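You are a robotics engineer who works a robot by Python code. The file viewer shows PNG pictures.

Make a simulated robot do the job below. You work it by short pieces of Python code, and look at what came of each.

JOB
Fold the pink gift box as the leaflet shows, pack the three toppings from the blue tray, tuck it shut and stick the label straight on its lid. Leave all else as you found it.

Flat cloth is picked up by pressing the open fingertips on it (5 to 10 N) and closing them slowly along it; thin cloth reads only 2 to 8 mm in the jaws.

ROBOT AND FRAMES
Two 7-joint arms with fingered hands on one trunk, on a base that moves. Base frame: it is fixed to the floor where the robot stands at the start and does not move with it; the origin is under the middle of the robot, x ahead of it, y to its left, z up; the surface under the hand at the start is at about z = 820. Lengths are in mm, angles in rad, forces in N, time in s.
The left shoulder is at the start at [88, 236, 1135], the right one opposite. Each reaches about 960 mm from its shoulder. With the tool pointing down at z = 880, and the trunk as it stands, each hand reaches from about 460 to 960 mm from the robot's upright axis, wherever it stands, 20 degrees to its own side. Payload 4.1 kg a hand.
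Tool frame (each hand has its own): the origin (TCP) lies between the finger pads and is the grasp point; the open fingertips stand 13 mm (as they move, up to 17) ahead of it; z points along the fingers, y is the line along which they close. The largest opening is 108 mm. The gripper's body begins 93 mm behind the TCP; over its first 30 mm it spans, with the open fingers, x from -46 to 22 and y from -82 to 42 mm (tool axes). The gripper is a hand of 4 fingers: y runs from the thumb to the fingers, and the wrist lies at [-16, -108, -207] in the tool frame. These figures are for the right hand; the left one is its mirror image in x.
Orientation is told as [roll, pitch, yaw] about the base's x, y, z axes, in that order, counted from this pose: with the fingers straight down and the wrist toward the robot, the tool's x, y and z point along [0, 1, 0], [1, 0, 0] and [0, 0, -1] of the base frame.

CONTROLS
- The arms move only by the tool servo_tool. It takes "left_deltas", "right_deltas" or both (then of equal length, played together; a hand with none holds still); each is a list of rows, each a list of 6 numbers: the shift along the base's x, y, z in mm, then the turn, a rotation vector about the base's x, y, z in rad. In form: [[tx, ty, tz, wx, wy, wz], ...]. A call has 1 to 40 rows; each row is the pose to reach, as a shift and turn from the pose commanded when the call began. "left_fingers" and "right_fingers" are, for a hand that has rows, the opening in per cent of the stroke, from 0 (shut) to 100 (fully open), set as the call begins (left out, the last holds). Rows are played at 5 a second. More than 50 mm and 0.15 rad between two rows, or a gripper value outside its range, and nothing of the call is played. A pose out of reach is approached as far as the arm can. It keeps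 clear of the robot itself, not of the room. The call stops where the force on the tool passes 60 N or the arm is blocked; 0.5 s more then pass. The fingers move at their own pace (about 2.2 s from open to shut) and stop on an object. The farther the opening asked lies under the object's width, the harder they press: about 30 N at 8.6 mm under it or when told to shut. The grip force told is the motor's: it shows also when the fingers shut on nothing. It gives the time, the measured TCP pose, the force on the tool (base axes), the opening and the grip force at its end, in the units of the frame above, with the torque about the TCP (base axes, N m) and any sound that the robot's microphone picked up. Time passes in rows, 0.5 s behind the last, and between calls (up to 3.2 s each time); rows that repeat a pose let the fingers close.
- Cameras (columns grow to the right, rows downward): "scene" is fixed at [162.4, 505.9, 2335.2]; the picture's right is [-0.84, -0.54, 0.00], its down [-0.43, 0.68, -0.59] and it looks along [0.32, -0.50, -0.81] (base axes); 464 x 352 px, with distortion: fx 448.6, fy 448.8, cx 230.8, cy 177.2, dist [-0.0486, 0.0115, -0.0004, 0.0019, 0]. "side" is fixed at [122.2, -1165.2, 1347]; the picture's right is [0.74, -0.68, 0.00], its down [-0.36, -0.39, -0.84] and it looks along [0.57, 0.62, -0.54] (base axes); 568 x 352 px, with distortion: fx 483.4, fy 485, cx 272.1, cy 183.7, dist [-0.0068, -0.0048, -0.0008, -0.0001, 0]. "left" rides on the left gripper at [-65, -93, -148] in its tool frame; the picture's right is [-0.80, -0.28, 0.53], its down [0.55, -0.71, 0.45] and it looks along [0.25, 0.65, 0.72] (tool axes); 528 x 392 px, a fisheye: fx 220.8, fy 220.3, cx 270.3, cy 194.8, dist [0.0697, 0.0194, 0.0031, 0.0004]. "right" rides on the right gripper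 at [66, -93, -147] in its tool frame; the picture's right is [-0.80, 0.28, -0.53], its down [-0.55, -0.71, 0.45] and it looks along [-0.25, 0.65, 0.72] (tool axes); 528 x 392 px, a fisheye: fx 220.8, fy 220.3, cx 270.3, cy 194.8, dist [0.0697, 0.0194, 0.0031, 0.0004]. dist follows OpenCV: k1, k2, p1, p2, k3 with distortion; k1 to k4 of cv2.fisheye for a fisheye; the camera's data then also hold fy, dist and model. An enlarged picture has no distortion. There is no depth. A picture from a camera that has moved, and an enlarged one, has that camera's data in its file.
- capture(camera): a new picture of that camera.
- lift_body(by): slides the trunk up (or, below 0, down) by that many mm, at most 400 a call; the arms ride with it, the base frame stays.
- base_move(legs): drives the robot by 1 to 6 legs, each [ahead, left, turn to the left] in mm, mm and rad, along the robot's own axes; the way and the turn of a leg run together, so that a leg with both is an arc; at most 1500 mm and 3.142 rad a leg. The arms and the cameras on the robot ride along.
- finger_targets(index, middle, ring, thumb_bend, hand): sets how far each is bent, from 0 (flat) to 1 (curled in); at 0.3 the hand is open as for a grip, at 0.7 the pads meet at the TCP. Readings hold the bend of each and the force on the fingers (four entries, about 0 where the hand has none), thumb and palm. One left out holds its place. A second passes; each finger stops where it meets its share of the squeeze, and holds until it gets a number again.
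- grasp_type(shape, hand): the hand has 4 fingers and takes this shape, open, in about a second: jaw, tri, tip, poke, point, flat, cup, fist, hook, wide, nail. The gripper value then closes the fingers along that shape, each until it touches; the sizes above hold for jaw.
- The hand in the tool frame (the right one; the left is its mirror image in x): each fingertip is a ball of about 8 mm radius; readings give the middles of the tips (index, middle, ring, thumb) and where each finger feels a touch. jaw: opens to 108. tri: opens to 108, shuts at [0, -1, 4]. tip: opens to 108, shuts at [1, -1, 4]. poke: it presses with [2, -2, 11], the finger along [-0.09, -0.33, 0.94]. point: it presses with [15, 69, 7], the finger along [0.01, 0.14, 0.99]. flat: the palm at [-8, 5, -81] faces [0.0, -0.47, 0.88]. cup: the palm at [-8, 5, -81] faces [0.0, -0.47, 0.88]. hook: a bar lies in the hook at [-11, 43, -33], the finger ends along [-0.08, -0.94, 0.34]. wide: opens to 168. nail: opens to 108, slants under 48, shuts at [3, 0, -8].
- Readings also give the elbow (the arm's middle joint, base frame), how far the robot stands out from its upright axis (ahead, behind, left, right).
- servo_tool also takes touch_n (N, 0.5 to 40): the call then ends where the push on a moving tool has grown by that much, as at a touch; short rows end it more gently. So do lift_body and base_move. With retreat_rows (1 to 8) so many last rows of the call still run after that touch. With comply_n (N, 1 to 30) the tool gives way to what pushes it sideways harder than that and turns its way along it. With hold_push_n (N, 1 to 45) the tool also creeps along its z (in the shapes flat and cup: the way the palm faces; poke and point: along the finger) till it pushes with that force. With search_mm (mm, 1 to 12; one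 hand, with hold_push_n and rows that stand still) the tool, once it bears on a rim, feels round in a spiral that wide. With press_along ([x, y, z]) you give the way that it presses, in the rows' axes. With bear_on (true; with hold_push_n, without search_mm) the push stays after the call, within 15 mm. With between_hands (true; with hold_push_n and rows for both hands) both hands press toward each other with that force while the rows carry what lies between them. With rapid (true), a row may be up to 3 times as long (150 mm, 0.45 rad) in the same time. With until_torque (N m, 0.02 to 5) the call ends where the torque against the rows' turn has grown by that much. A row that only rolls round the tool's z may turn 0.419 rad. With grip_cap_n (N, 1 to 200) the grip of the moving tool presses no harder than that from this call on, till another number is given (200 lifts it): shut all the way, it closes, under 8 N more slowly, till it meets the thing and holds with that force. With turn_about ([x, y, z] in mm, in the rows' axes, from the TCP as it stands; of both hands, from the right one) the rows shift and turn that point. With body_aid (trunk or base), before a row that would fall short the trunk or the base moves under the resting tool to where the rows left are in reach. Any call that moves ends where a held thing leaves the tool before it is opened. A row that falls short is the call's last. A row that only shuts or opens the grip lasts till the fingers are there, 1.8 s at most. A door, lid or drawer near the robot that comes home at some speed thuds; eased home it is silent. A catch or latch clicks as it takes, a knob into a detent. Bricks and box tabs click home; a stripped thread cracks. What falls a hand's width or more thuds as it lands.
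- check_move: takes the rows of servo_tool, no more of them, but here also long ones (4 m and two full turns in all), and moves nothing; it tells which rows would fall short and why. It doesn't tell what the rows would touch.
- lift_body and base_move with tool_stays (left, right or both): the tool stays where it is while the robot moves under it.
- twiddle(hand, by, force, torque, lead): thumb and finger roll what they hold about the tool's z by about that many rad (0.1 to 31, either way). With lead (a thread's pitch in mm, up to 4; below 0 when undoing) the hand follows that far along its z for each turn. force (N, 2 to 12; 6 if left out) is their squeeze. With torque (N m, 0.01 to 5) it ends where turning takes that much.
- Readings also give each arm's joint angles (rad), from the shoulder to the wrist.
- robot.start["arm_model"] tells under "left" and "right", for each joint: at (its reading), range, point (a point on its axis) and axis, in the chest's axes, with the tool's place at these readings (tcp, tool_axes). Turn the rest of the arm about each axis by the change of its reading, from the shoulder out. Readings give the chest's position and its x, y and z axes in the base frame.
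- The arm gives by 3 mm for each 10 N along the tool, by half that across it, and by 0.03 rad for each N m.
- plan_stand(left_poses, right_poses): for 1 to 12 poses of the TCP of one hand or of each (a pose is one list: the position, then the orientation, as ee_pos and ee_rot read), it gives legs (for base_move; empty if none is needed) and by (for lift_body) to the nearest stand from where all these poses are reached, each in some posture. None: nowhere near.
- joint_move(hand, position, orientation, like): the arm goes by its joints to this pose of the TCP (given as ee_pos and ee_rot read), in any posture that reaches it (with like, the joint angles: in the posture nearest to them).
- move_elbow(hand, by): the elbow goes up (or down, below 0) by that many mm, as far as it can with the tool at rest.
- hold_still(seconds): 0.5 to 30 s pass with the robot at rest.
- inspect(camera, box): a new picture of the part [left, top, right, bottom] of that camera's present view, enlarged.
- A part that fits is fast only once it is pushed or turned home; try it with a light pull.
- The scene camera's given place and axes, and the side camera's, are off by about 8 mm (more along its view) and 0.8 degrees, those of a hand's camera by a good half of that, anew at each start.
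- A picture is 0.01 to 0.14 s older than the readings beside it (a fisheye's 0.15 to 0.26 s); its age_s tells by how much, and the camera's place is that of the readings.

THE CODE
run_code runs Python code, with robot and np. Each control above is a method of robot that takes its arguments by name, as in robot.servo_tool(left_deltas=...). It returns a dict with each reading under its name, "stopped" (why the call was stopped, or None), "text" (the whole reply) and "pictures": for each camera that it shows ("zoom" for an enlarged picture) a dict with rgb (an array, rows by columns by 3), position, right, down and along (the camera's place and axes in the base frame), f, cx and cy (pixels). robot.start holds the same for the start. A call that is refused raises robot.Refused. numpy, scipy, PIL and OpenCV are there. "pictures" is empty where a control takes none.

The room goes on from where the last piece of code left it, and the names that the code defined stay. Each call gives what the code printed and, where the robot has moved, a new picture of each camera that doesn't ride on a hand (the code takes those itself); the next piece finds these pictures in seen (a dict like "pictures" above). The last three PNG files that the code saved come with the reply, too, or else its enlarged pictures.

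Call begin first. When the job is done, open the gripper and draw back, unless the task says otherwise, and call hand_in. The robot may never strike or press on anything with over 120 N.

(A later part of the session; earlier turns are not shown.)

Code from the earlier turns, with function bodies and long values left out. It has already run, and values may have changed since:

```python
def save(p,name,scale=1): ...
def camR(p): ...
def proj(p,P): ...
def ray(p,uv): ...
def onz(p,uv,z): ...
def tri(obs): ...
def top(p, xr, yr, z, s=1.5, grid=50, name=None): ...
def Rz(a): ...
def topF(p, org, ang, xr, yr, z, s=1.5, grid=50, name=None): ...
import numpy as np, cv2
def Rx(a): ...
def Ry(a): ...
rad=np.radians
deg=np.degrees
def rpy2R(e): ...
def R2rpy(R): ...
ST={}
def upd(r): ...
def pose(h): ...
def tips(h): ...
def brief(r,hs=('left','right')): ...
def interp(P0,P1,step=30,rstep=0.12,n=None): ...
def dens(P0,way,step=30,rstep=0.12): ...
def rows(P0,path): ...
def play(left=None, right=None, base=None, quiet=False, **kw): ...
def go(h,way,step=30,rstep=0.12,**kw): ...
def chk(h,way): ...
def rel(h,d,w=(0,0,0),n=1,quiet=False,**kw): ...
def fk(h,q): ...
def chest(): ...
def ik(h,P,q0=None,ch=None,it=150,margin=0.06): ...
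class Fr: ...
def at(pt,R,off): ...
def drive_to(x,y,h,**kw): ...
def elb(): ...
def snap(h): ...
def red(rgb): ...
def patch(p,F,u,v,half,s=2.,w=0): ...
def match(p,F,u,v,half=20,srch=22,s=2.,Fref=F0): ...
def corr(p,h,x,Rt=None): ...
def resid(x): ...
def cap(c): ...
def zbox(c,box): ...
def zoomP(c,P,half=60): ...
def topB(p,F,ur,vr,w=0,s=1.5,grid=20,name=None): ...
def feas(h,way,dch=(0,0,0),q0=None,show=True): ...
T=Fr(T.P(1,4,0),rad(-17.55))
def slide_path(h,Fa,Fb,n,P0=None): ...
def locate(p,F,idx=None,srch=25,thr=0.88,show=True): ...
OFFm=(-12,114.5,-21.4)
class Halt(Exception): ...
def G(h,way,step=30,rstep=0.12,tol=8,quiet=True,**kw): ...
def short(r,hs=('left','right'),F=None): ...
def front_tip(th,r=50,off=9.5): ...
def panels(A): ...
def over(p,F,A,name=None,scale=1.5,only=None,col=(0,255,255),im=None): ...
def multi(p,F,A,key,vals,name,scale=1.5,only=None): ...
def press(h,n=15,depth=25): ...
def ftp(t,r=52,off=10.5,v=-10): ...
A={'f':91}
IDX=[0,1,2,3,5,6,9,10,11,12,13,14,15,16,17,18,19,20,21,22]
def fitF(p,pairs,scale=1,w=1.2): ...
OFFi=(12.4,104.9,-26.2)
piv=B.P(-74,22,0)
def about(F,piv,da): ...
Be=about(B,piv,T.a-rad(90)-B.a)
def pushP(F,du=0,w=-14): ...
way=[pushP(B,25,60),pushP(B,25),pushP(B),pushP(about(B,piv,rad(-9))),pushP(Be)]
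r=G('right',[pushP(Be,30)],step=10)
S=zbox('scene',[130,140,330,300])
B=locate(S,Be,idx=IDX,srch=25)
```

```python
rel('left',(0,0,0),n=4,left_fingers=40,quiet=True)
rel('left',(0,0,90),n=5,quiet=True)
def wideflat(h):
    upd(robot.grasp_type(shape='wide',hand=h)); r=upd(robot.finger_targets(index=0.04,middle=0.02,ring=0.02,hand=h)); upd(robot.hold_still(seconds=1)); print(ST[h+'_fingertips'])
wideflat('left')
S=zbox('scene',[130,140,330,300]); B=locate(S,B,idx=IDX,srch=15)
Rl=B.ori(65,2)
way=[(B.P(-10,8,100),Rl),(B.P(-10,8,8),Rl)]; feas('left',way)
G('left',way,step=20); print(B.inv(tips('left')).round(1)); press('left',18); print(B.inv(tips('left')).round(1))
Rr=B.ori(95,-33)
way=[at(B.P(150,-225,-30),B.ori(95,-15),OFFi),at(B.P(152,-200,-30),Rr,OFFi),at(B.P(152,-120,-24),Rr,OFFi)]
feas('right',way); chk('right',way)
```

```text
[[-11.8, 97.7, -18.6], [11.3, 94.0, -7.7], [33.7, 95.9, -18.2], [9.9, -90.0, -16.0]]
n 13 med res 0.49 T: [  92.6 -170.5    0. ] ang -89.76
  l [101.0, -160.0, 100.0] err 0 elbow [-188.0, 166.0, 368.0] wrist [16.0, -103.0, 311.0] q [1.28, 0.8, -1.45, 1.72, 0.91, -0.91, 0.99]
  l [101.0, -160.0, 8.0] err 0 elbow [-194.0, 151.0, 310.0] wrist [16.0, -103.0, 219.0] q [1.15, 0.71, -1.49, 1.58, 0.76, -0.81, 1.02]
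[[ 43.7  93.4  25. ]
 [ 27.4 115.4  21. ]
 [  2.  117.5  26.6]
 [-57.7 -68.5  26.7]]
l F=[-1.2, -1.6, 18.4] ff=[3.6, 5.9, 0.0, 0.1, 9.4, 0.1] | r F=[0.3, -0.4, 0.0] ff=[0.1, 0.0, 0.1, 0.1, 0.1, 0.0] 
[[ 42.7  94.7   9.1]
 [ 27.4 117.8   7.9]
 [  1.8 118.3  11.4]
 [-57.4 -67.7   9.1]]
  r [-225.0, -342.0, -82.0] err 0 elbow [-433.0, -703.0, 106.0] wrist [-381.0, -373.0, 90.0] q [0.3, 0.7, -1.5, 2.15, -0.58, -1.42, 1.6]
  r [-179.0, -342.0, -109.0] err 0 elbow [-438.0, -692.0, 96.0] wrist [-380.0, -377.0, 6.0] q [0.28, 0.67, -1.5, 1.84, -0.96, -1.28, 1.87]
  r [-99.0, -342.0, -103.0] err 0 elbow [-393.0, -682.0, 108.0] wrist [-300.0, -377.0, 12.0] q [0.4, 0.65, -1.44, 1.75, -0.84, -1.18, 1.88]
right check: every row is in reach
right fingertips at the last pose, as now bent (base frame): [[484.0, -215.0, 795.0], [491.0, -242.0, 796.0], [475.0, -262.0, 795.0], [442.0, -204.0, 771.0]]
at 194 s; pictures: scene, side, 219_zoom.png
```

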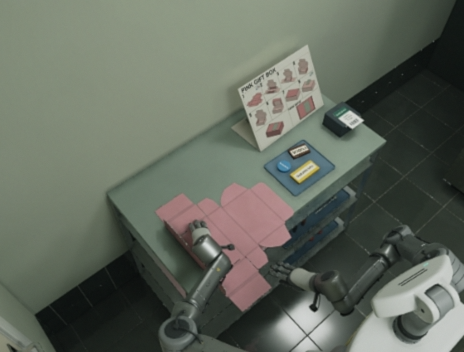

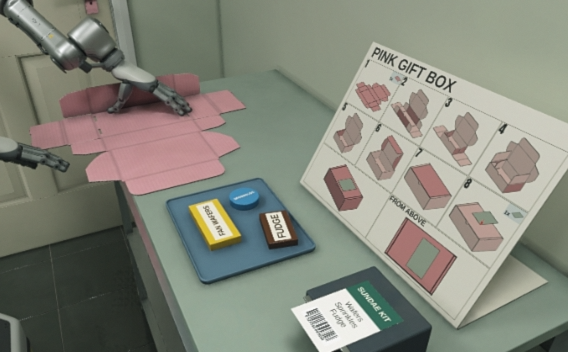

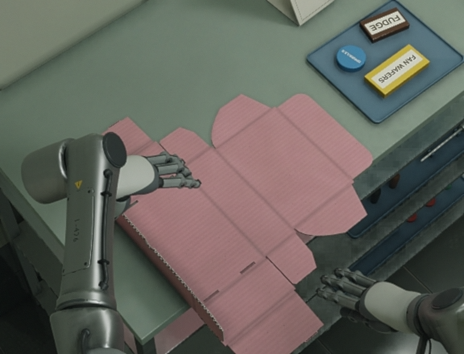

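```python
r=G('right',way,step=15); short(r); print(B.inv(tips('right')).round(1))
for w in(-8,4,14):
    r=G('right',at(B.P(150,-118,w),Rr,OFFi),step=5); short(r); print(r.get('right_touch'))
print(B.inv(tips('right')).round(1))
save(zoomP('side',B.P(150,-40,20),110),'a.png',1.5); save(cap('right'),'b.png',1.5)
```

```text
l F=[-1.7, -1.9, 19.0] ff=[4.1, 5.3, 0.0, 0.0, 9.1, 0.0] | r F=[0.5, 1.2, -1.0] ff=[0.0, 0.0, 0.1, 0.0, 0.0, 0.0] 
[[ 154.3 -120.4  -25. ]
 [ 177.3 -105.   -24.9]
 [ 201.3 -114.5  -26.3]
 [ 156.  -164.5  -50.4]]
l F=[-1.0, -2.1, 19.1] ff=[4.2, 5.5, 0.2, 0.2, 9.1, 0.1] | r F=[0.6, -0.5, -0.4] ff=[0.0, 0.0, 0.7, 0.0, 0.0, 0.0] 
[None, None, [-33.5, 75.2, -67.0], None]
l F=[-1.4, -1.7, 18.6] ff=[4.1, 5.2, 0.0, 0.0, 8.9, 0.1] | r F=[0.3, -0.5, -2.1] ff=[0.6, 0.4, 0.7, 0.1, 0.0, 0.0] 
[[10.8, 107.1, -33.3], [-6.7, 116.5, -26.8], [-33.1, 76.3, -66.3], None]
l F=[-1.7, -2.8, 18.8] ff=[4.3, 5.3, 0.0, 0.1, 9.1, 0.0] | r F=[0.4, -0.8, -3.3] ff=[3.3, 0.1, 0.0, 0.0, 0.0, 0.0] 
[[10.9, 105.9, -30.6], None, None, None]
[[ 150.1 -118.8    7.4]
 [ 172.8 -104.7    7.9]
 [ 197.5 -113.    11.9]
 [ 152.  -163.7  -13.4]]
at 201 s; pictures: scene, side, a.png, b.png
```

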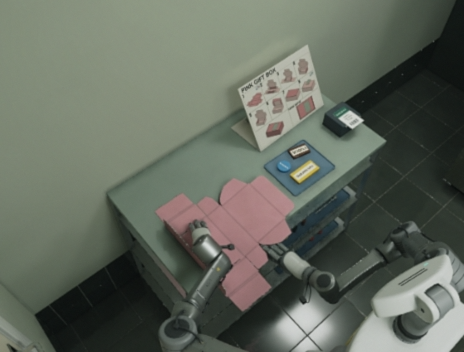

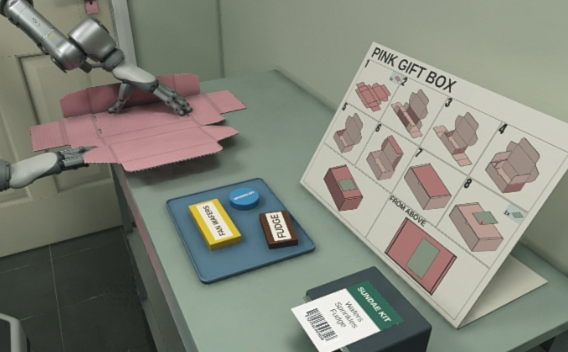

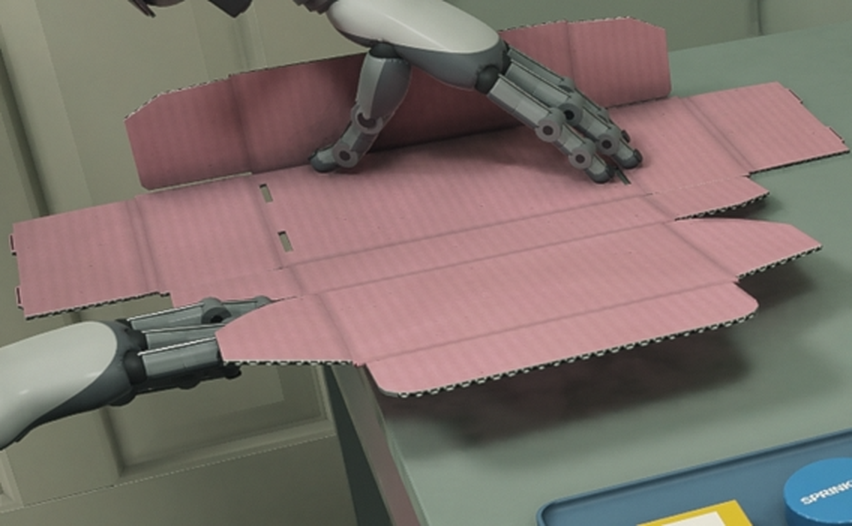

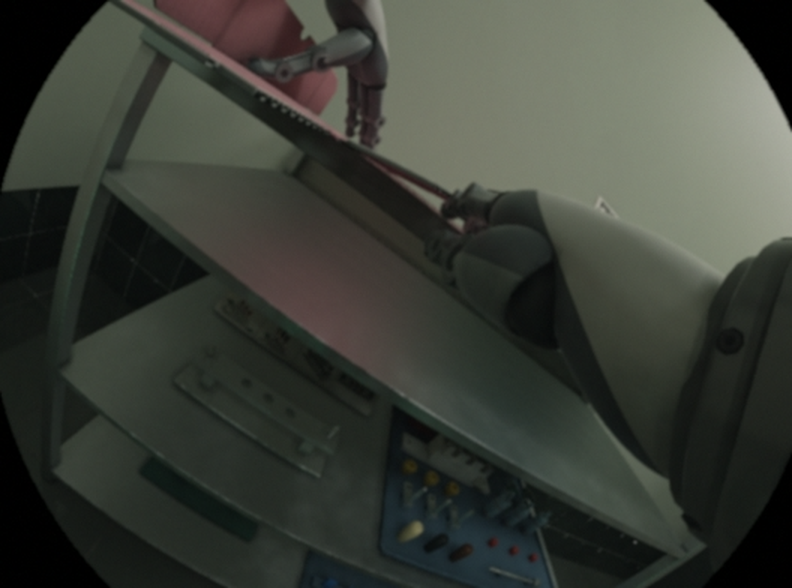

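```python
def back_tip(th,r=58,off=9):
    t=rad(th); return 74.5+r*np.cos(t)+off*np.sin(t), 1+r*np.sin(t)-off*np.cos(t)
def btp(th,v,yaw,pitch,r=58,off=9,O=OFFi): u,w=back_tip(th,r,off); return at(B.P(u,v,w),B.ori(yaw,pitch),O)
r=G('right',[at(B.P(149,-110,19),Rr,OFFi),at(B.P(146,-92,20),Rr,OFFi)],step=4,tol=12); short(r); print(r.get('right_touch'),B.inv(tips('right')).round(1)[:2])
for P in[btp(27,-88,97,-33,66),btp(38,-85,102,-30,62),btp(50,-82,108,-26,58)]:
    r=G('right',P,step=4,tol=12); short(r); print(r.get('right_touch'),B.inv(tips('right')).round(1)[:2])
save(zoomP('side',B.P(100,-40,60),120),'a.png',1.5); save(cap('right'),'b.png',1.5)
```

```text
l F=[0.4, 1.8, 17.9] ff=[3.9, 4.9, 0.0, 0.0, 8.7, 0.0] | r F=[0.8, -1.6, -3.7] ff=[4.2, 0.1, 0.1, 0.0, 0.0, 0.0] 
[[16.1, 97.4, -46.5], None, None, None] [[148.8 -91.7  22.1]
 [170.8 -77.7  18.5]]
l F=[-3.2, 0.9, 18.8] ff=[4.2, 5.0, 0.0, 0.0, 9.1, 0.0] | r F=[3.6, -0.4, -2.1] ff=[4.4, 0.0, 0.0, 0.0, 0.0, 0.0] 
[[15.8, 89.1, -47.4], None, None, None] [[137.5 -89.8  21.8]
 [159.5 -75.1  20.1]]
l F=[-0.5, 0.7, 18.1] ff=[4.1, 5.1, 0.0, 0.0, 9.2, 0.0] | r F=[3.0, -2.4, -3.0] ff=[4.0, 0.0, 0.0, 0.0, 0.0, 0.0] 
[[17.0, 107.6, -34.6], None, None, None] [[129.6 -85.1  32.4]
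 [149.7 -68.5  26.6]]
l F=[-3.0, 0.5, 18.3] ff=[4.2, 5.1, 0.0, 0.1, 9.2, 0.0] | r F=[3.1, -0.8, -2.9] ff=[4.7, 0.1, 0.1, 0.0, 0.0, 0.0] 
[[18.9, 95.1, -44.6], None, None, None] [[119.4 -82.8  38.9]
 [138.4 -63.6  34.6]]
at 208 s; pictures: scene, side, a.png, b.png
```

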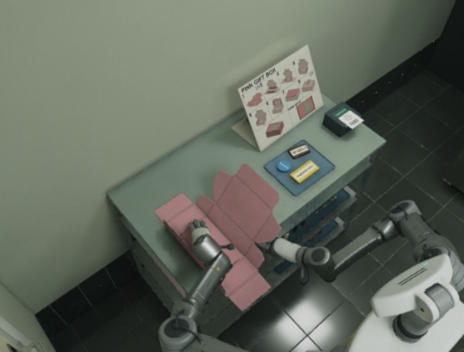

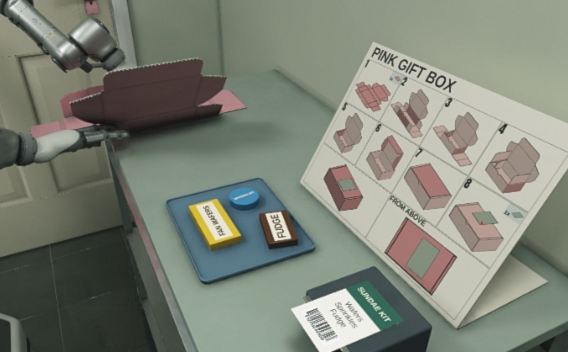

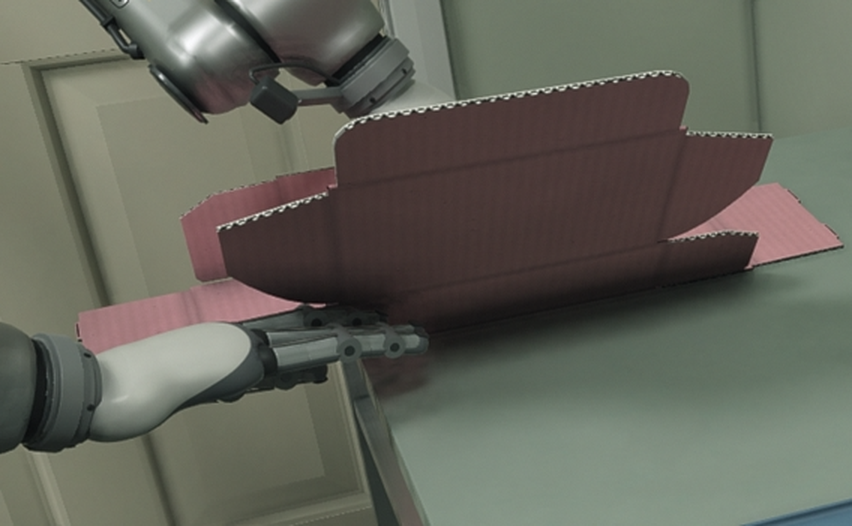

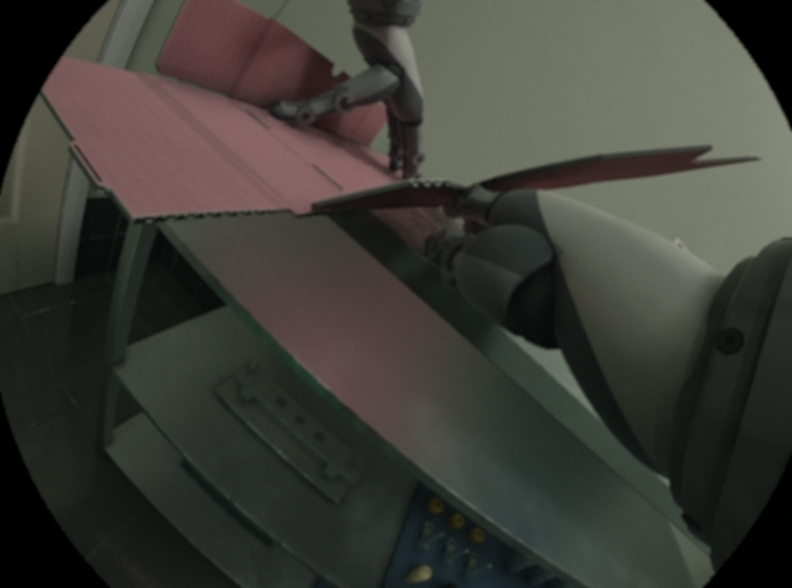

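```python
way=[btp(62,-78,116,-22,55),btp(75,-72,126,-18,53),btp(86,-66,134,-14,52),btp(95,-60,140,-12,52)]
feas('right',way)
for P in way:
    r=G('right',P,step=4,rstep=0.04,tol=12); short(r); print(r.get('right_touch'),B.inv(tips('right')).round(1)[:2])
A['b']=95
over(zoomP('scene',B.P(40,0,60),75),B,A,'a.png',2); over(cap('left'),B,A,'b.png',1.5)
```

```text
r [-58.0, -329.0, -18.0] err 0 elbow [-316.0, -732.0, 209.0] wrist [-210.0, -422.0, 133.0] q [0.69, 0.86, -1.46, 1.99, -0.35, -0.86, 1.57]
  r [-46.0, -332.0, -7.0] err 0 elbow [-292.0, -742.0, 255.0] wrist [-171.0, -444.0, 156.0] q [0.82, 0.93, -1.53, 1.97, -0.18, -0.65, 1.47]
  r [-33.0, -333.0, 1.0] err 0 elbow [-265.0, -738.0, 300.0] wrist [-132.0, -453.0, 176.0] q [0.98, 0.96, -1.63, 1.94, -0.01, -0.49, 1.37]
  r [-20.0, -332.0, 6.0] err 0 elbow [-246.0, -728.0, 329.0] wrist [-102.0, -457.0, 186.0] q [1.09, 0.96, -1.72, 1.88, 0.1, -0.35, 1.3]
l F=[-2.8, 0.3, 18.4] ff=[4.2, 5.1, 0.0, 0.0, 9.1, 0.0] | r F=[4.4, -1.6, -4.3] ff=[4.9, 0.0, 0.1, 0.0, 0.0, 0.1] 
[[16.5, 109.6, -28.1], None, None, None] [[107.9 -79.   45.8]
 [123.8 -58.2  40.1]]
l F=[-2.2, 1.6, 16.8] ff=[4.2, 5.0, 0.1, 0.0, 8.9, 0.0] | r F=[3.7, -2.2, -1.8] ff=[4.7, 0.1, 0.0, 0.1, 0.1, 0.0] 
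[[19.1, 111.9, -24.8], None, None, None] [[ 98.6 -74.6  50.4]
 [111.4 -50.6  44.9]]
l F=[-3.7, 1.0, 18.4] ff=[4.2, 5.0, 0.0, 0.1, 9.0, 0.1] | r F=[4.0, -2.2, -1.2] ff=[3.9, 0.1, 0.0, 0.0, 0.0, 0.0] 
[[18.4, 113.9, -27.9], None, None, None] [[ 86.6 -66.   55.9]
 [ 97.5 -42.9  46.8]]
l F=[-2.5, 2.4, 18.1] ff=[4.1, 4.8, 0.0, 0.1, 8.8, 0.0] | r F=[3.1, -1.0, 1.1] ff=[3.1, 0.1, 0.1, 0.1, 0.0, 0.0] 
[[17.6, 111.8, -26.5], None, None, None] [[ 76.  -61.5  53.4]
 [ 83.8 -36.2  45.9]]
at 213 s; pictures: scene, side, a.png, b.png
```

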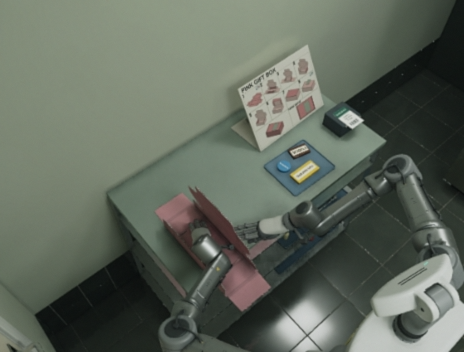

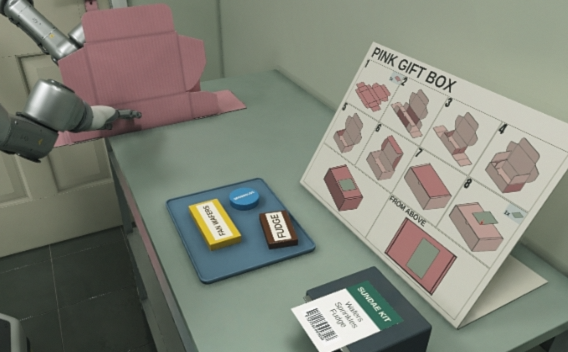

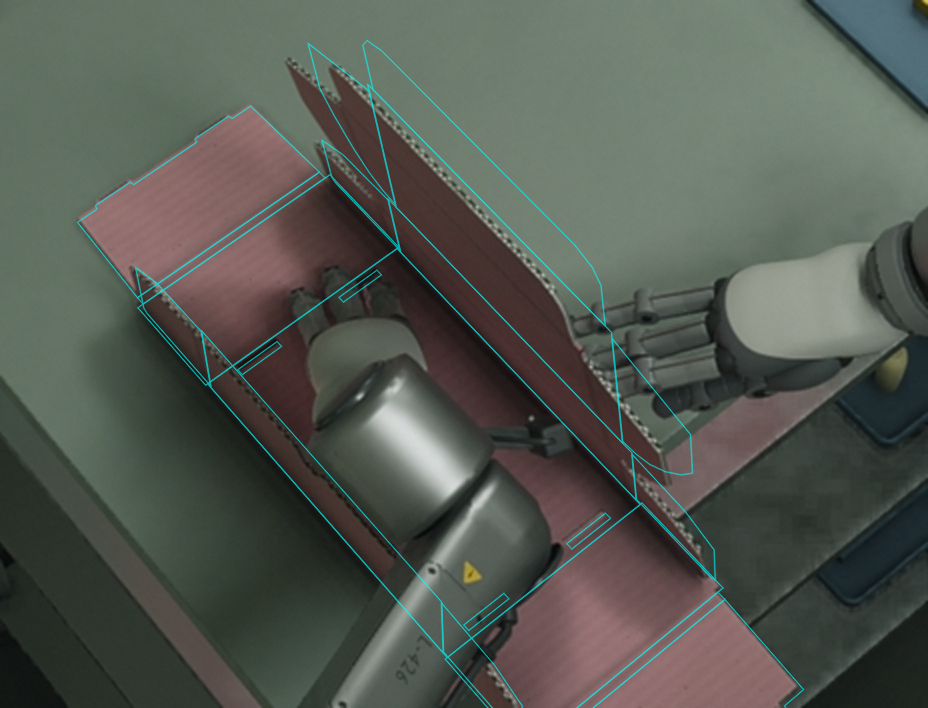

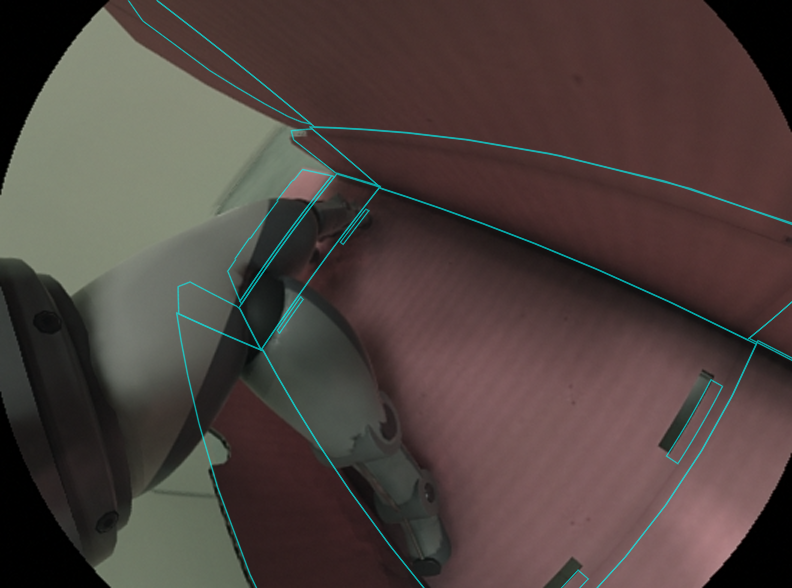

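```python
r=G('right',[btp(80,-60,140,-14,52),btp(60,-60,142,-16,52,12),btp(52,-55,146,-16,52,18)],step=6); short(r)
rel('left',(0,0,100),n=5,quiet=True)
upd(robot.grasp_type(shape='jaw',hand='left'))
Rl=B.ori(12,-3)
way=[(B.P(-84,-25,115),Rl)]; feas('left',way+[(B.P(-84,-25,14),Rl)])
G('left',way,left_fingers=60); print(ST['left_fingertips'])
S=zoomP('scene',B.P(40,0,60),75); B=locate(S,B,idx=[0,1,2,3,9,10,11,12],srch=12); A['b']=62
over(S,B,A,'a.png',2); multi(cap('left'),B,A,'b',[55,60,65,70],'b.png',1.5,only=['b','ebr'])
```

```text
l F=[-1.7, 1.4, 18.6] ff=[4.2, 4.8, 0.0, 0.0, 9.0, 0.0] | r F=[-0.6, 0.5, -0.6] ff=[0.0, 0.0, 0.0, 0.0, 0.0, 0.0] 
  l [67.0, -87.0, 115.0] err 0 elbow [-216.0, 216.0, 413.0] wrist [58.0, 33.0, 316.0] q [1.33, 0.98, -1.4, 1.58, 2.03, -0.77, -0.72]
  l [67.0, -87.0, 14.0] err 0 elbow [-210.0, 198.0, 353.0] wrist [58.0, 33.0, 215.0] q [1.2, 0.87, -1.42, 1.46, 1.99, -0.69, -0.84]
t=220.0 stop=None
 l p=[641.7, -14.7, 927.2] rpy=[-0.1, -1.5, -95.2] F=[0.2, 0.1, -0.9] M=[-0.01, 0.03, 0.03] w=63.8 ff=[0.0, 0.0, 0.0, 0.0, 0.0, 0.0]
 r p=[489.7, -271.9, 795.3] rpy=[0.1, -15.7, 38.6] F=[-0.7, 0.3, -0.1] M=[-0.04, 0.02, 0.01] w=103.6 ff=[0.0, 0.1, 0.0, 0.0, 0.0, 0.0]
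  left joints allow a turn about the tool's z of: [2.443, -0.349]
  stops so far: 1
Traceback (most recent call last):
  File "code44", line 7, in <module>
    G('left',way,left_fingers=60); print(ST['left_fingertips'])
    ~^^^^^^^^^^^^^^^^^^^^^^^^^^^^
  File "code27", line 7, in G
    brief(r); raise Halt('off by %.1f'%e)
              ^^^^^^^^^^^^^^^^^^^^^^^^^^^
Halt: off by 8.9
at 220 s; pictures: scene, side
```

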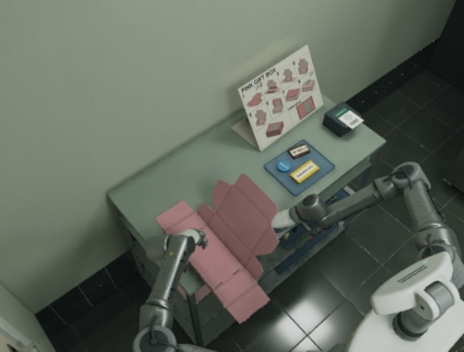

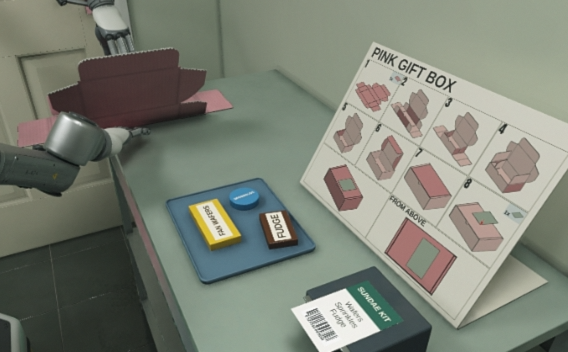

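```python
r=upd(robot.hold_still(seconds=1)); print(B.inv(pose('left')[0]).round(1), ST['left_fingertips'], ST['left_joint angles'],ST['chest position'])
S=zoomP('scene',B.P(40,0,60),85); A['b']=62
over(S,B,A,'a.png',2); over(cap('left'),B,A,'b.png',1.5); over(cap('right'),B,A,'c.png',1.5)
```

```text
[-85.3 -28.8 107.4] [[-8.2, 40.5, 4.3], [9.6, 40.2, 3.1], [26.8, 40.1, 0.0], [3.4, -39.5, 2.5]] [1.29, 0.979, -1.374, 1.616, 1.943, -0.784, -0.661] [-51.0, 35.1, 1229.2]
at 221 s; pictures: scene, side, a.png, b.png, c.png
```

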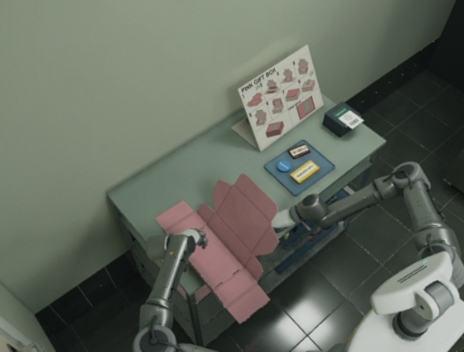

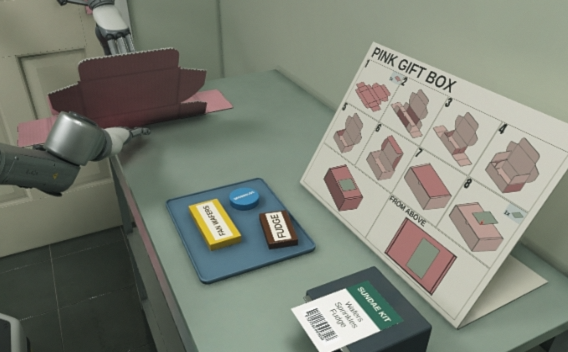

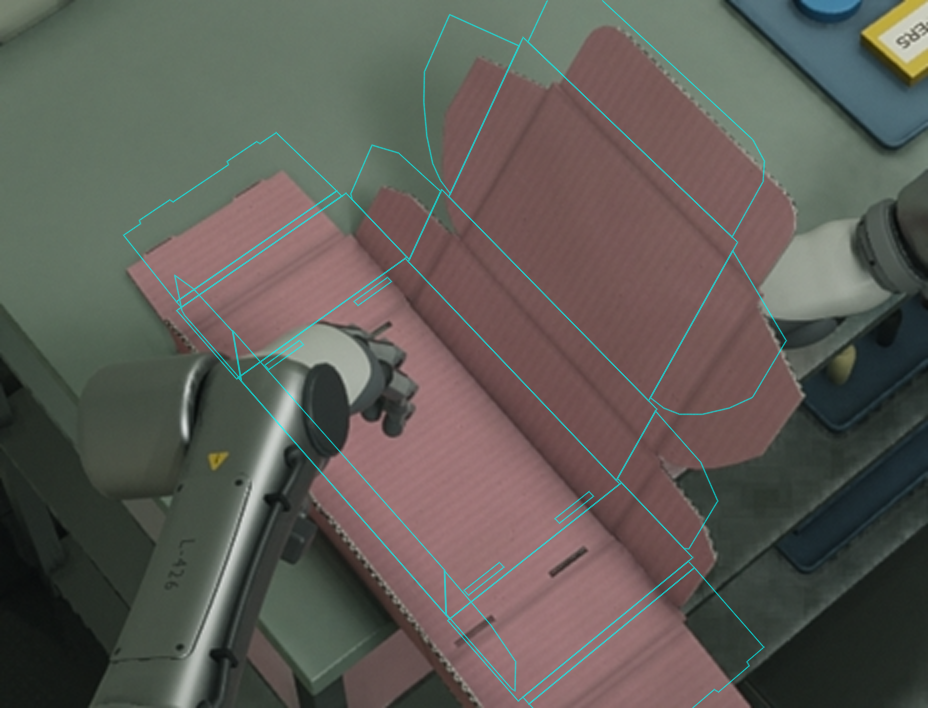

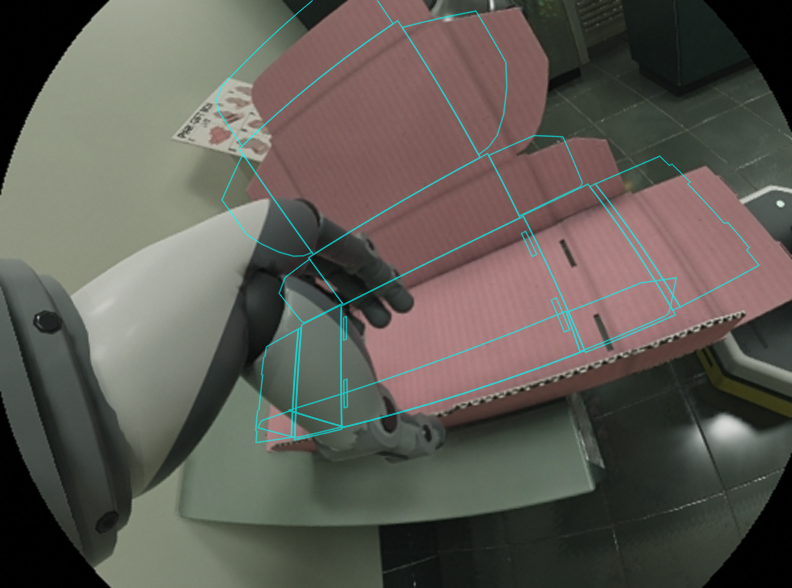

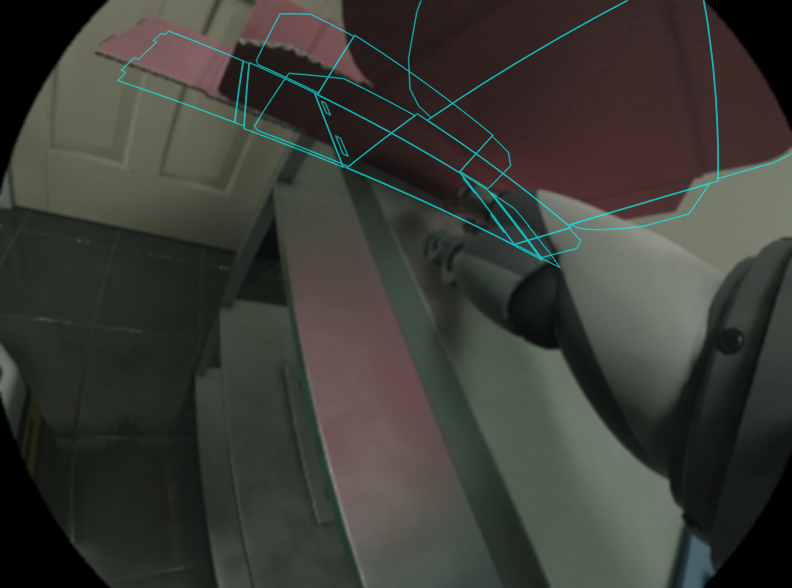

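```python
Lc=cap('left')
def px(uv,s): return (np.array(uv,float)+0.5)/s-0.5
for a,b in[((474,630),(603,331)),((568,561),(568,253))]:
    X,res=tri([(S,px(a,2)),(Lc,px(b,1.5))]); print(B.inv(X).round(1),T.inv(X).round(1),np.round(res,1))
save(zoomP('side',B.P(0,0,60),120),'a.png',1.5)
```

```text
[ -68.1 -134.5    5.4] [ -42.2 -103.     5.4] [0.2 0.2]
[  10.4 -137.2    2.4] [ -44.5 -181.5    2.4] [0.3 0.3]
at 221 s; pictures: a.png
```

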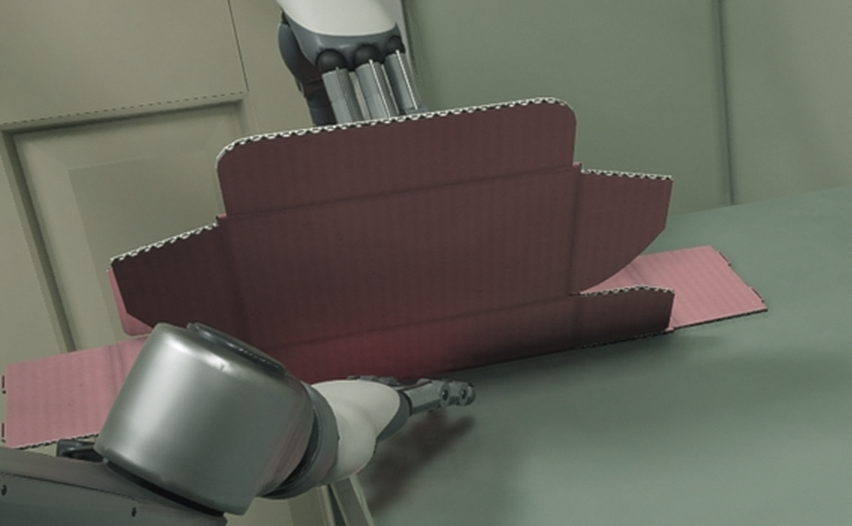

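```python
B=fitF(S,[((-39.5,-109.7),(474,630)),((39.5,-109.7),(568,561)),((69,264),(283,171)),((-69,264),(128,271))],2)
B=locate(S,B,idx=[0,1,2,3,9,10,11,12],srch=10)
multi(S,B,A,'b',[55,60,65,70],'a.png',2,only=['b','lid','ebr'])
Rl=B.ori(12,-3)
way=[(B.P(-84,-5,115),Rl),(B.P(-84,-5,30),Rl)]; feas('left',way)
G('left',way[0],tol=12); print(B.inv(pose('left')[0]).round(1))
G('left',way[1],step=15,touch_n=3); print(B.inv(tips('left')).round(1))
press('left',16); print(B.inv(tips('left')).round(1),ST.get('left_touch'))
over(cap('left'),B,A,'b.png',1.5)
```

```text
res 2.6 T [  65.2 -146.1    0. ] -91.6
n 3 med res 0.7 T: [  65.2 -147.6    0. ] ang -91.0
  l [62.0, -64.0, 115.0] err 0 elbow [-227.0, 231.0, 406.0] wrist [55.0, 56.0, 316.0] q [1.26, 1.01, -1.33, 1.58, 2.01, -0.83, -0.78]
  l [62.0, -64.0, 30.0] err 0 elbow [-222.0, 216.0, 357.0] wrist [55.0, 56.0, 231.0] q [1.15, 0.92, -1.35, 1.48, 1.98, -0.76, -0.87]
[-83.8  -3.9 116.4]
[[ -43.1   -5.6   26.3]
 [ -47.1   11.7   27.6]
 [ -50.9   28.5   30.7]
 [-123.8  -10.7   23.9]]
l F=[0.6, -1.4, 16.0] ff=[0.6, 4.5, 0.1, 0.1, 11.0, 0.0] | r F=[-0.1, -0.0, -0.4] ff=[0.1, 0.0, 0.0, 0.1, 0.1, 0.0] 
[[ -43.4   -5.6   12. ]
 [ -47.4   12.5   12.6]
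 [ -51.2   29.3   15.8]
 [-125.1   -9.2    9.5]] [[-13.0, 42.6, 12.8], [10.8, 37.9, 13.5], None, [0.7, -46.4, 12.5]]
at 229 s; pictures: scene, side, a.png, b.png
```

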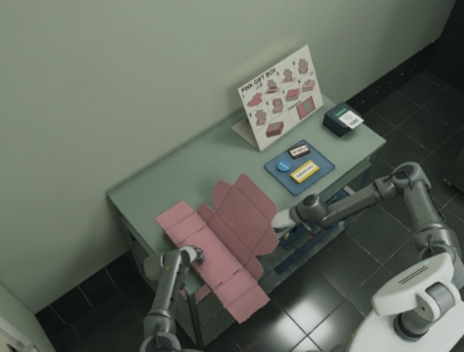

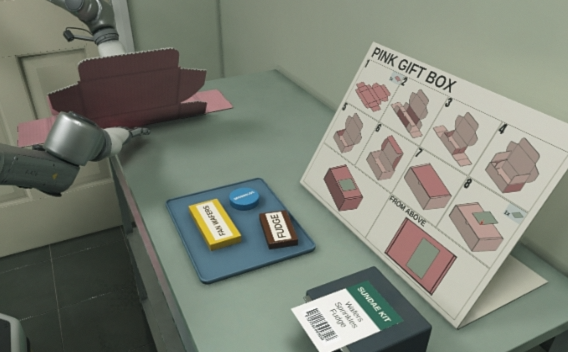

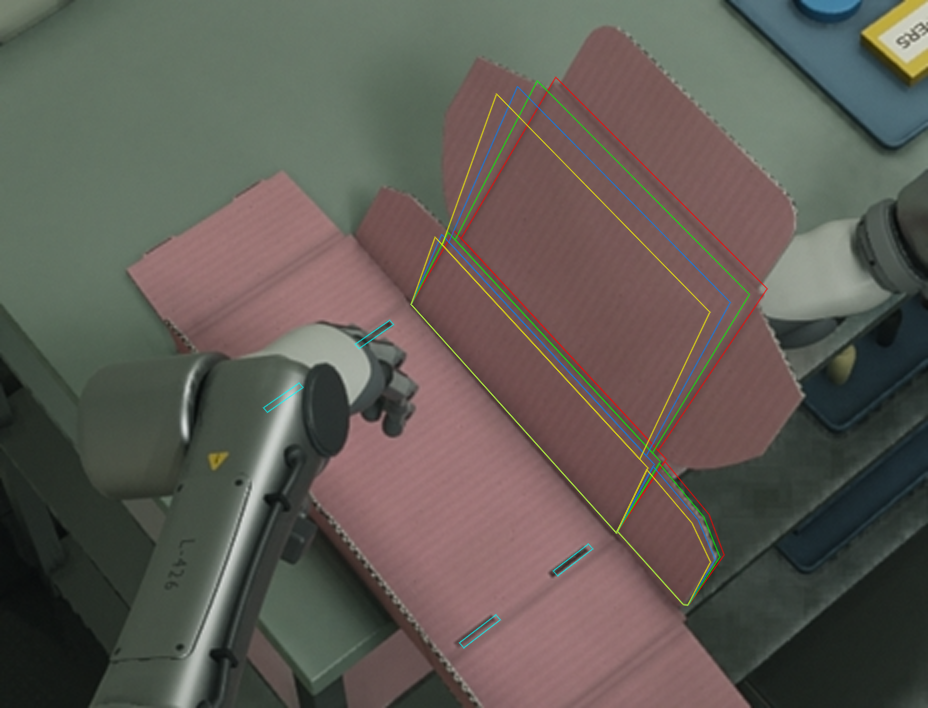

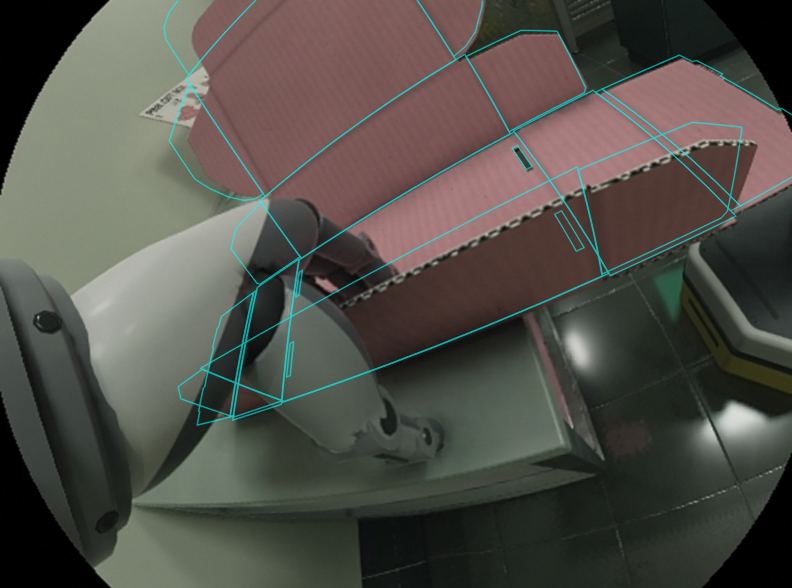

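```python
rel('left',(0,0,12),n=2,quiet=True)
Rl=B.ori(12,2)
G('left',(B.P(-80,-5,24),Rl),step=10,tol=10)
press('left',16); print(B.inv(tips('left')).round(1),ST.get('left_touch'))
def btm(th,v=-5,yaw=158,pitch=-10,r=52,off=10.5): return btp(th,v,yaw,pitch,r,off,OFFm)
way=[btm(56,-15,155,-16,48,22),btm(60,-5,158,-16),btm(90,-5,158,-10),btm(110,-5,158,-5),btm(134,-5,158,0)]
feas('right',way)
```

```text
l F=[0.4, -0.8, 15.1] ff=[8.8, 6.7, 0.0, 0.0, 0.0, 0.0] | r F=[0.2, -0.5, 0.2] ff=[0.0, 0.1, 0.0, 0.0, 0.0, 0.0] 
[[ -38.8   -2.7   11.8]
 [ -43.9   13.5   12.5]
 [ -46.4   31.9   16.1]
 [-119.7   -6.6   14.1]] [[-13.0, 41.7, 12.3], [11.6, 39.0, 12.9], None, None]
  r [-8.0, -355.0, -24.0] err 0 elbow [-256.0, -731.0, 311.0] wrist [-64.0, -507.0, 146.0] q [1.01, 0.95, -1.7, 1.65, 0.03, 0.06, 1.15]
  r [7.0, -348.0, -11.0] err 0 elbow [-239.0, -719.0, 328.0] wrist [-41.0, -503.0, 158.0] q [1.09, 0.93, -1.76, 1.59, 0.06, 0.14, 1.15]
  r [5.0, -328.0, 12.0] err 0 elbow [-207.0, -691.0, 384.0] wrist [-36.0, -466.0, 197.0] q [1.3, 0.89, -1.95, 1.65, 0.09, 0.06, 1.29]
  r [4.0, -313.0, 22.0] err 0 elbow [-184.0, -657.0, 423.0] wrist [-30.0, -435.0, 219.0] q [1.46, 0.83, -2.1, 1.67, 0.14, 0.03, 1.37]
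  r [4.0, -294.0, 24.0] err 0 elbow [-166.0, -612.0, 454.0] wrist [-24.0, -400.0, 231.0] q [1.58, 0.73, -2.23, 1.66, 0.2, 0.03, 1.45]
at 234 s; pictures: scene, side
```

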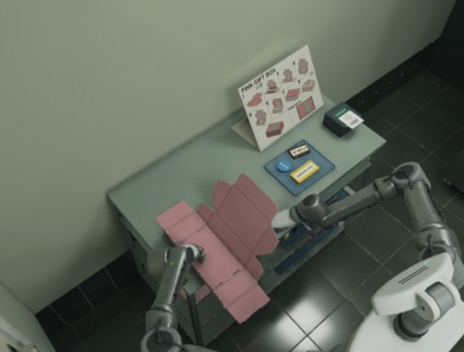

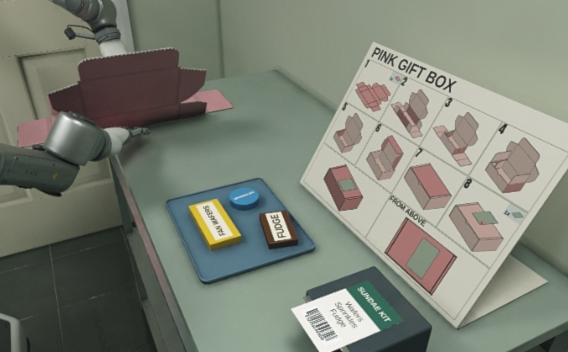

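```python
r=G('right',way[0],step=15,tol=10); short(r); print(B.inv(tips('right')).round(1))
for P in[[btm(62,-5,156,-16),btm(75,-5,156,-13)],[btm(90,-5,156,-10)],[btm(105,-5,156,-7)],[btm(120,-5,156,-4)]]:
    r=G('right',P,step=5,tol=12); short(r); print(r.get('right_touch'),B.inv(tips('right')).round(1)[1])
A['b']=120
over(zoomP('side',B.P(0,0,80),110),B,A,'a.png',1.5); over(zoomP('scene',B.P(0,0,60),75),B,A,'b.png',2)
```

```text
l F=[-0.4, -0.3, 16.9] ff=[12.6, 4.1, 0.0, 0.1, 0.0, 0.0] | r F=[-1.5, 0.3, -0.1] ff=[0.1, 0.0, 0.0, 0.0, 0.0, 0.0] 
[[118.2 -41.8  29.8]
 [119.  -15.2  23. ]
 [137.1   2.8  29.8]
 [163.1 -64.3  19.3]]
l F=[-1.9, 0.3, 16.3] ff=[7.6, 8.8, 0.0, 0.0, 0.1, 0.0] | r F=[1.3, 0.6, -0.8] ff=[1.1, 0.0, 0.0, 0.0, 0.1, 0.0] 
[[16.5, 111.4, -25.7], None, None, None] [99.9 -7.7 44.5]
l F=[-1.2, -0.1, 17.4] ff=[13.1, 3.5, 0.0, 0.1, 0.1, 0.0] | r F=[2.4, -0.9, -0.1] ff=[2.3, 0.0, 0.0, 0.0, 0.0, 0.0] 
[[17.8, 112.1, -25.2], None, None, None] [86.2 -4.2 47.5]
l F=[-0.7, 0.2, 16.1] ff=[7.7, 8.2, 0.0, 0.0, 0.1, 0.0] | r F=[3.6, 0.4, -0.9] ff=[1.9, 1.4, 0.0, 0.0, 0.1, 0.0] 
[[17.1, 112.0, -26.3], [-7.8, 119.9, -16.8], None, None] [73.8 -7.1 50. ]
l F=[0.6, 0.4, 16.4] ff=[4.1, 12.0, 0.1, 0.0, 0.0, 0.0] | r F=[2.7, -0.5, 1.2] ff=[0.0, 3.2, 0.0, 0.1, 0.0, 0.0] 
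[None, [-7.0, 124.7, -23.1], None, None] [56.8 -4.4 56.2]
at 240 s; pictures: scene, side, a.png, b.png
```

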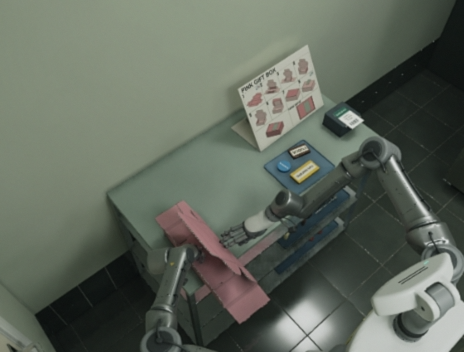

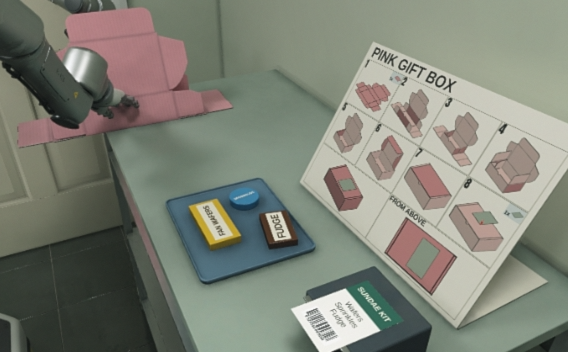

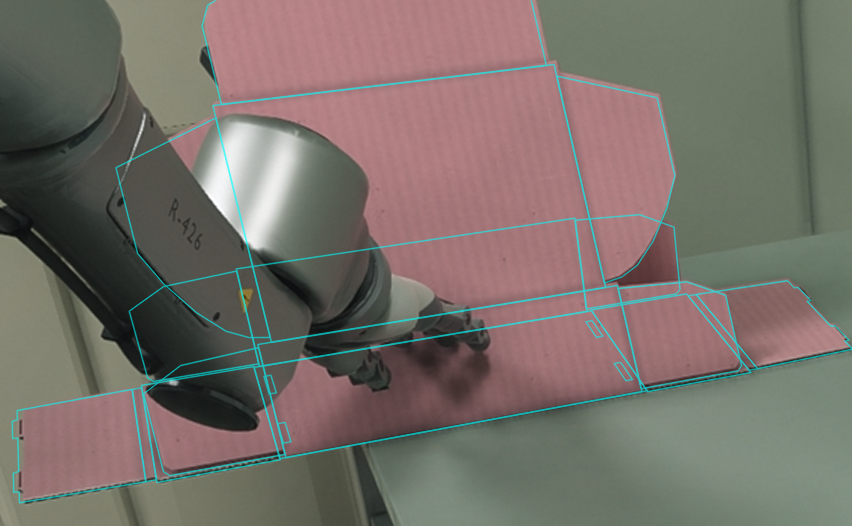

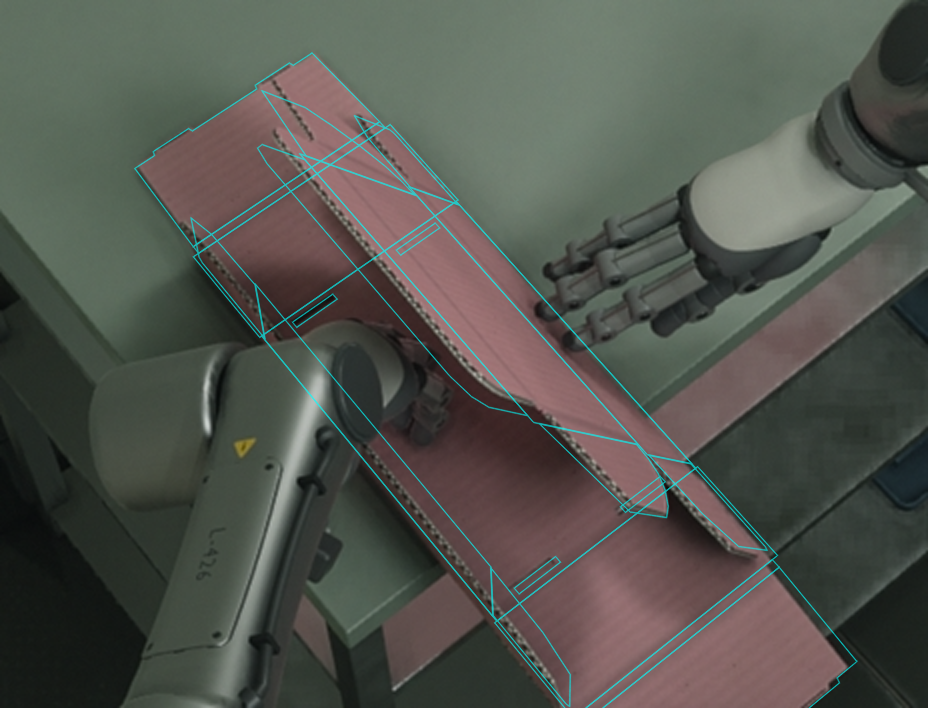

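```python
for P in[[btm(129,-5,156,-2)],[btm(137,-5,156,0)]]:
    r=G('right',P,step=4,tol=12); short(r); print(r.get('right_touch'),B.inv(tips('right')).round(1)[1],r.get('left_touch'))
multi(zoomP('scene',B.P(0,0,60),75),B,A,'b',[130,135,140],'a.png',2,only=['ebr','ebl','tuck'])
r=G('right',[btm(t,-5,156,-5) for t in(125,110,95,85)]+[btm(85,-5,156,-5,52,35)],step=6,tol=12); short(r)
multi(zoomP('scene',B.P(0,0,60),75),B,A,'b',[80,85,90,95],'b.png',2,only=['ebr','ebl','tuck'])
multi(cap('left'),B,A,'b',[80,85,90,95],'c.png',2,only=['ebr','fr'])
```

```text
l F=[-2.3, -0.6, 16.5] ff=[9.8, 6.7, 0.1, 0.0, 0.0, 0.1] | r F=[3.3, 0.9, 2.2] ff=[0.0, 3.4, 0.0, 0.0, 0.0, 0.0] 
[None, [-7.6, 125.4, -22.3], None, None] [48.  -4.1 48.9] [[-13.1, 43.0, 12.8], [7.9, 39.4, 13.0], None, None]
l F=[-0.2, -0.4, 15.3] ff=[8.4, 7.6, 0.0, 0.1, 0.1, 0.1] | r F=[2.8, 0.8, 2.5] ff=[0.0, 3.9, 0.0, 0.1, 0.2, 0.0] 
[None, [-7.0, 124.7, -20.7], None, None] [44.1 -3.4 46.2] [[-12.9, 43.8, 13.4], [8.2, 39.0, 13.4], None, None]
l F=[0.3, 0.8, 15.1] ff=[2.3, 13.0, 0.0, 0.0, 0.0, 0.0] | r F=[1.2, 0.6, 0.1] ff=[0.0, 0.0, 0.1, 0.0, 0.1, 0.0]
at 246 s; pictures: scene, side, a.png, b.png, c.png
```

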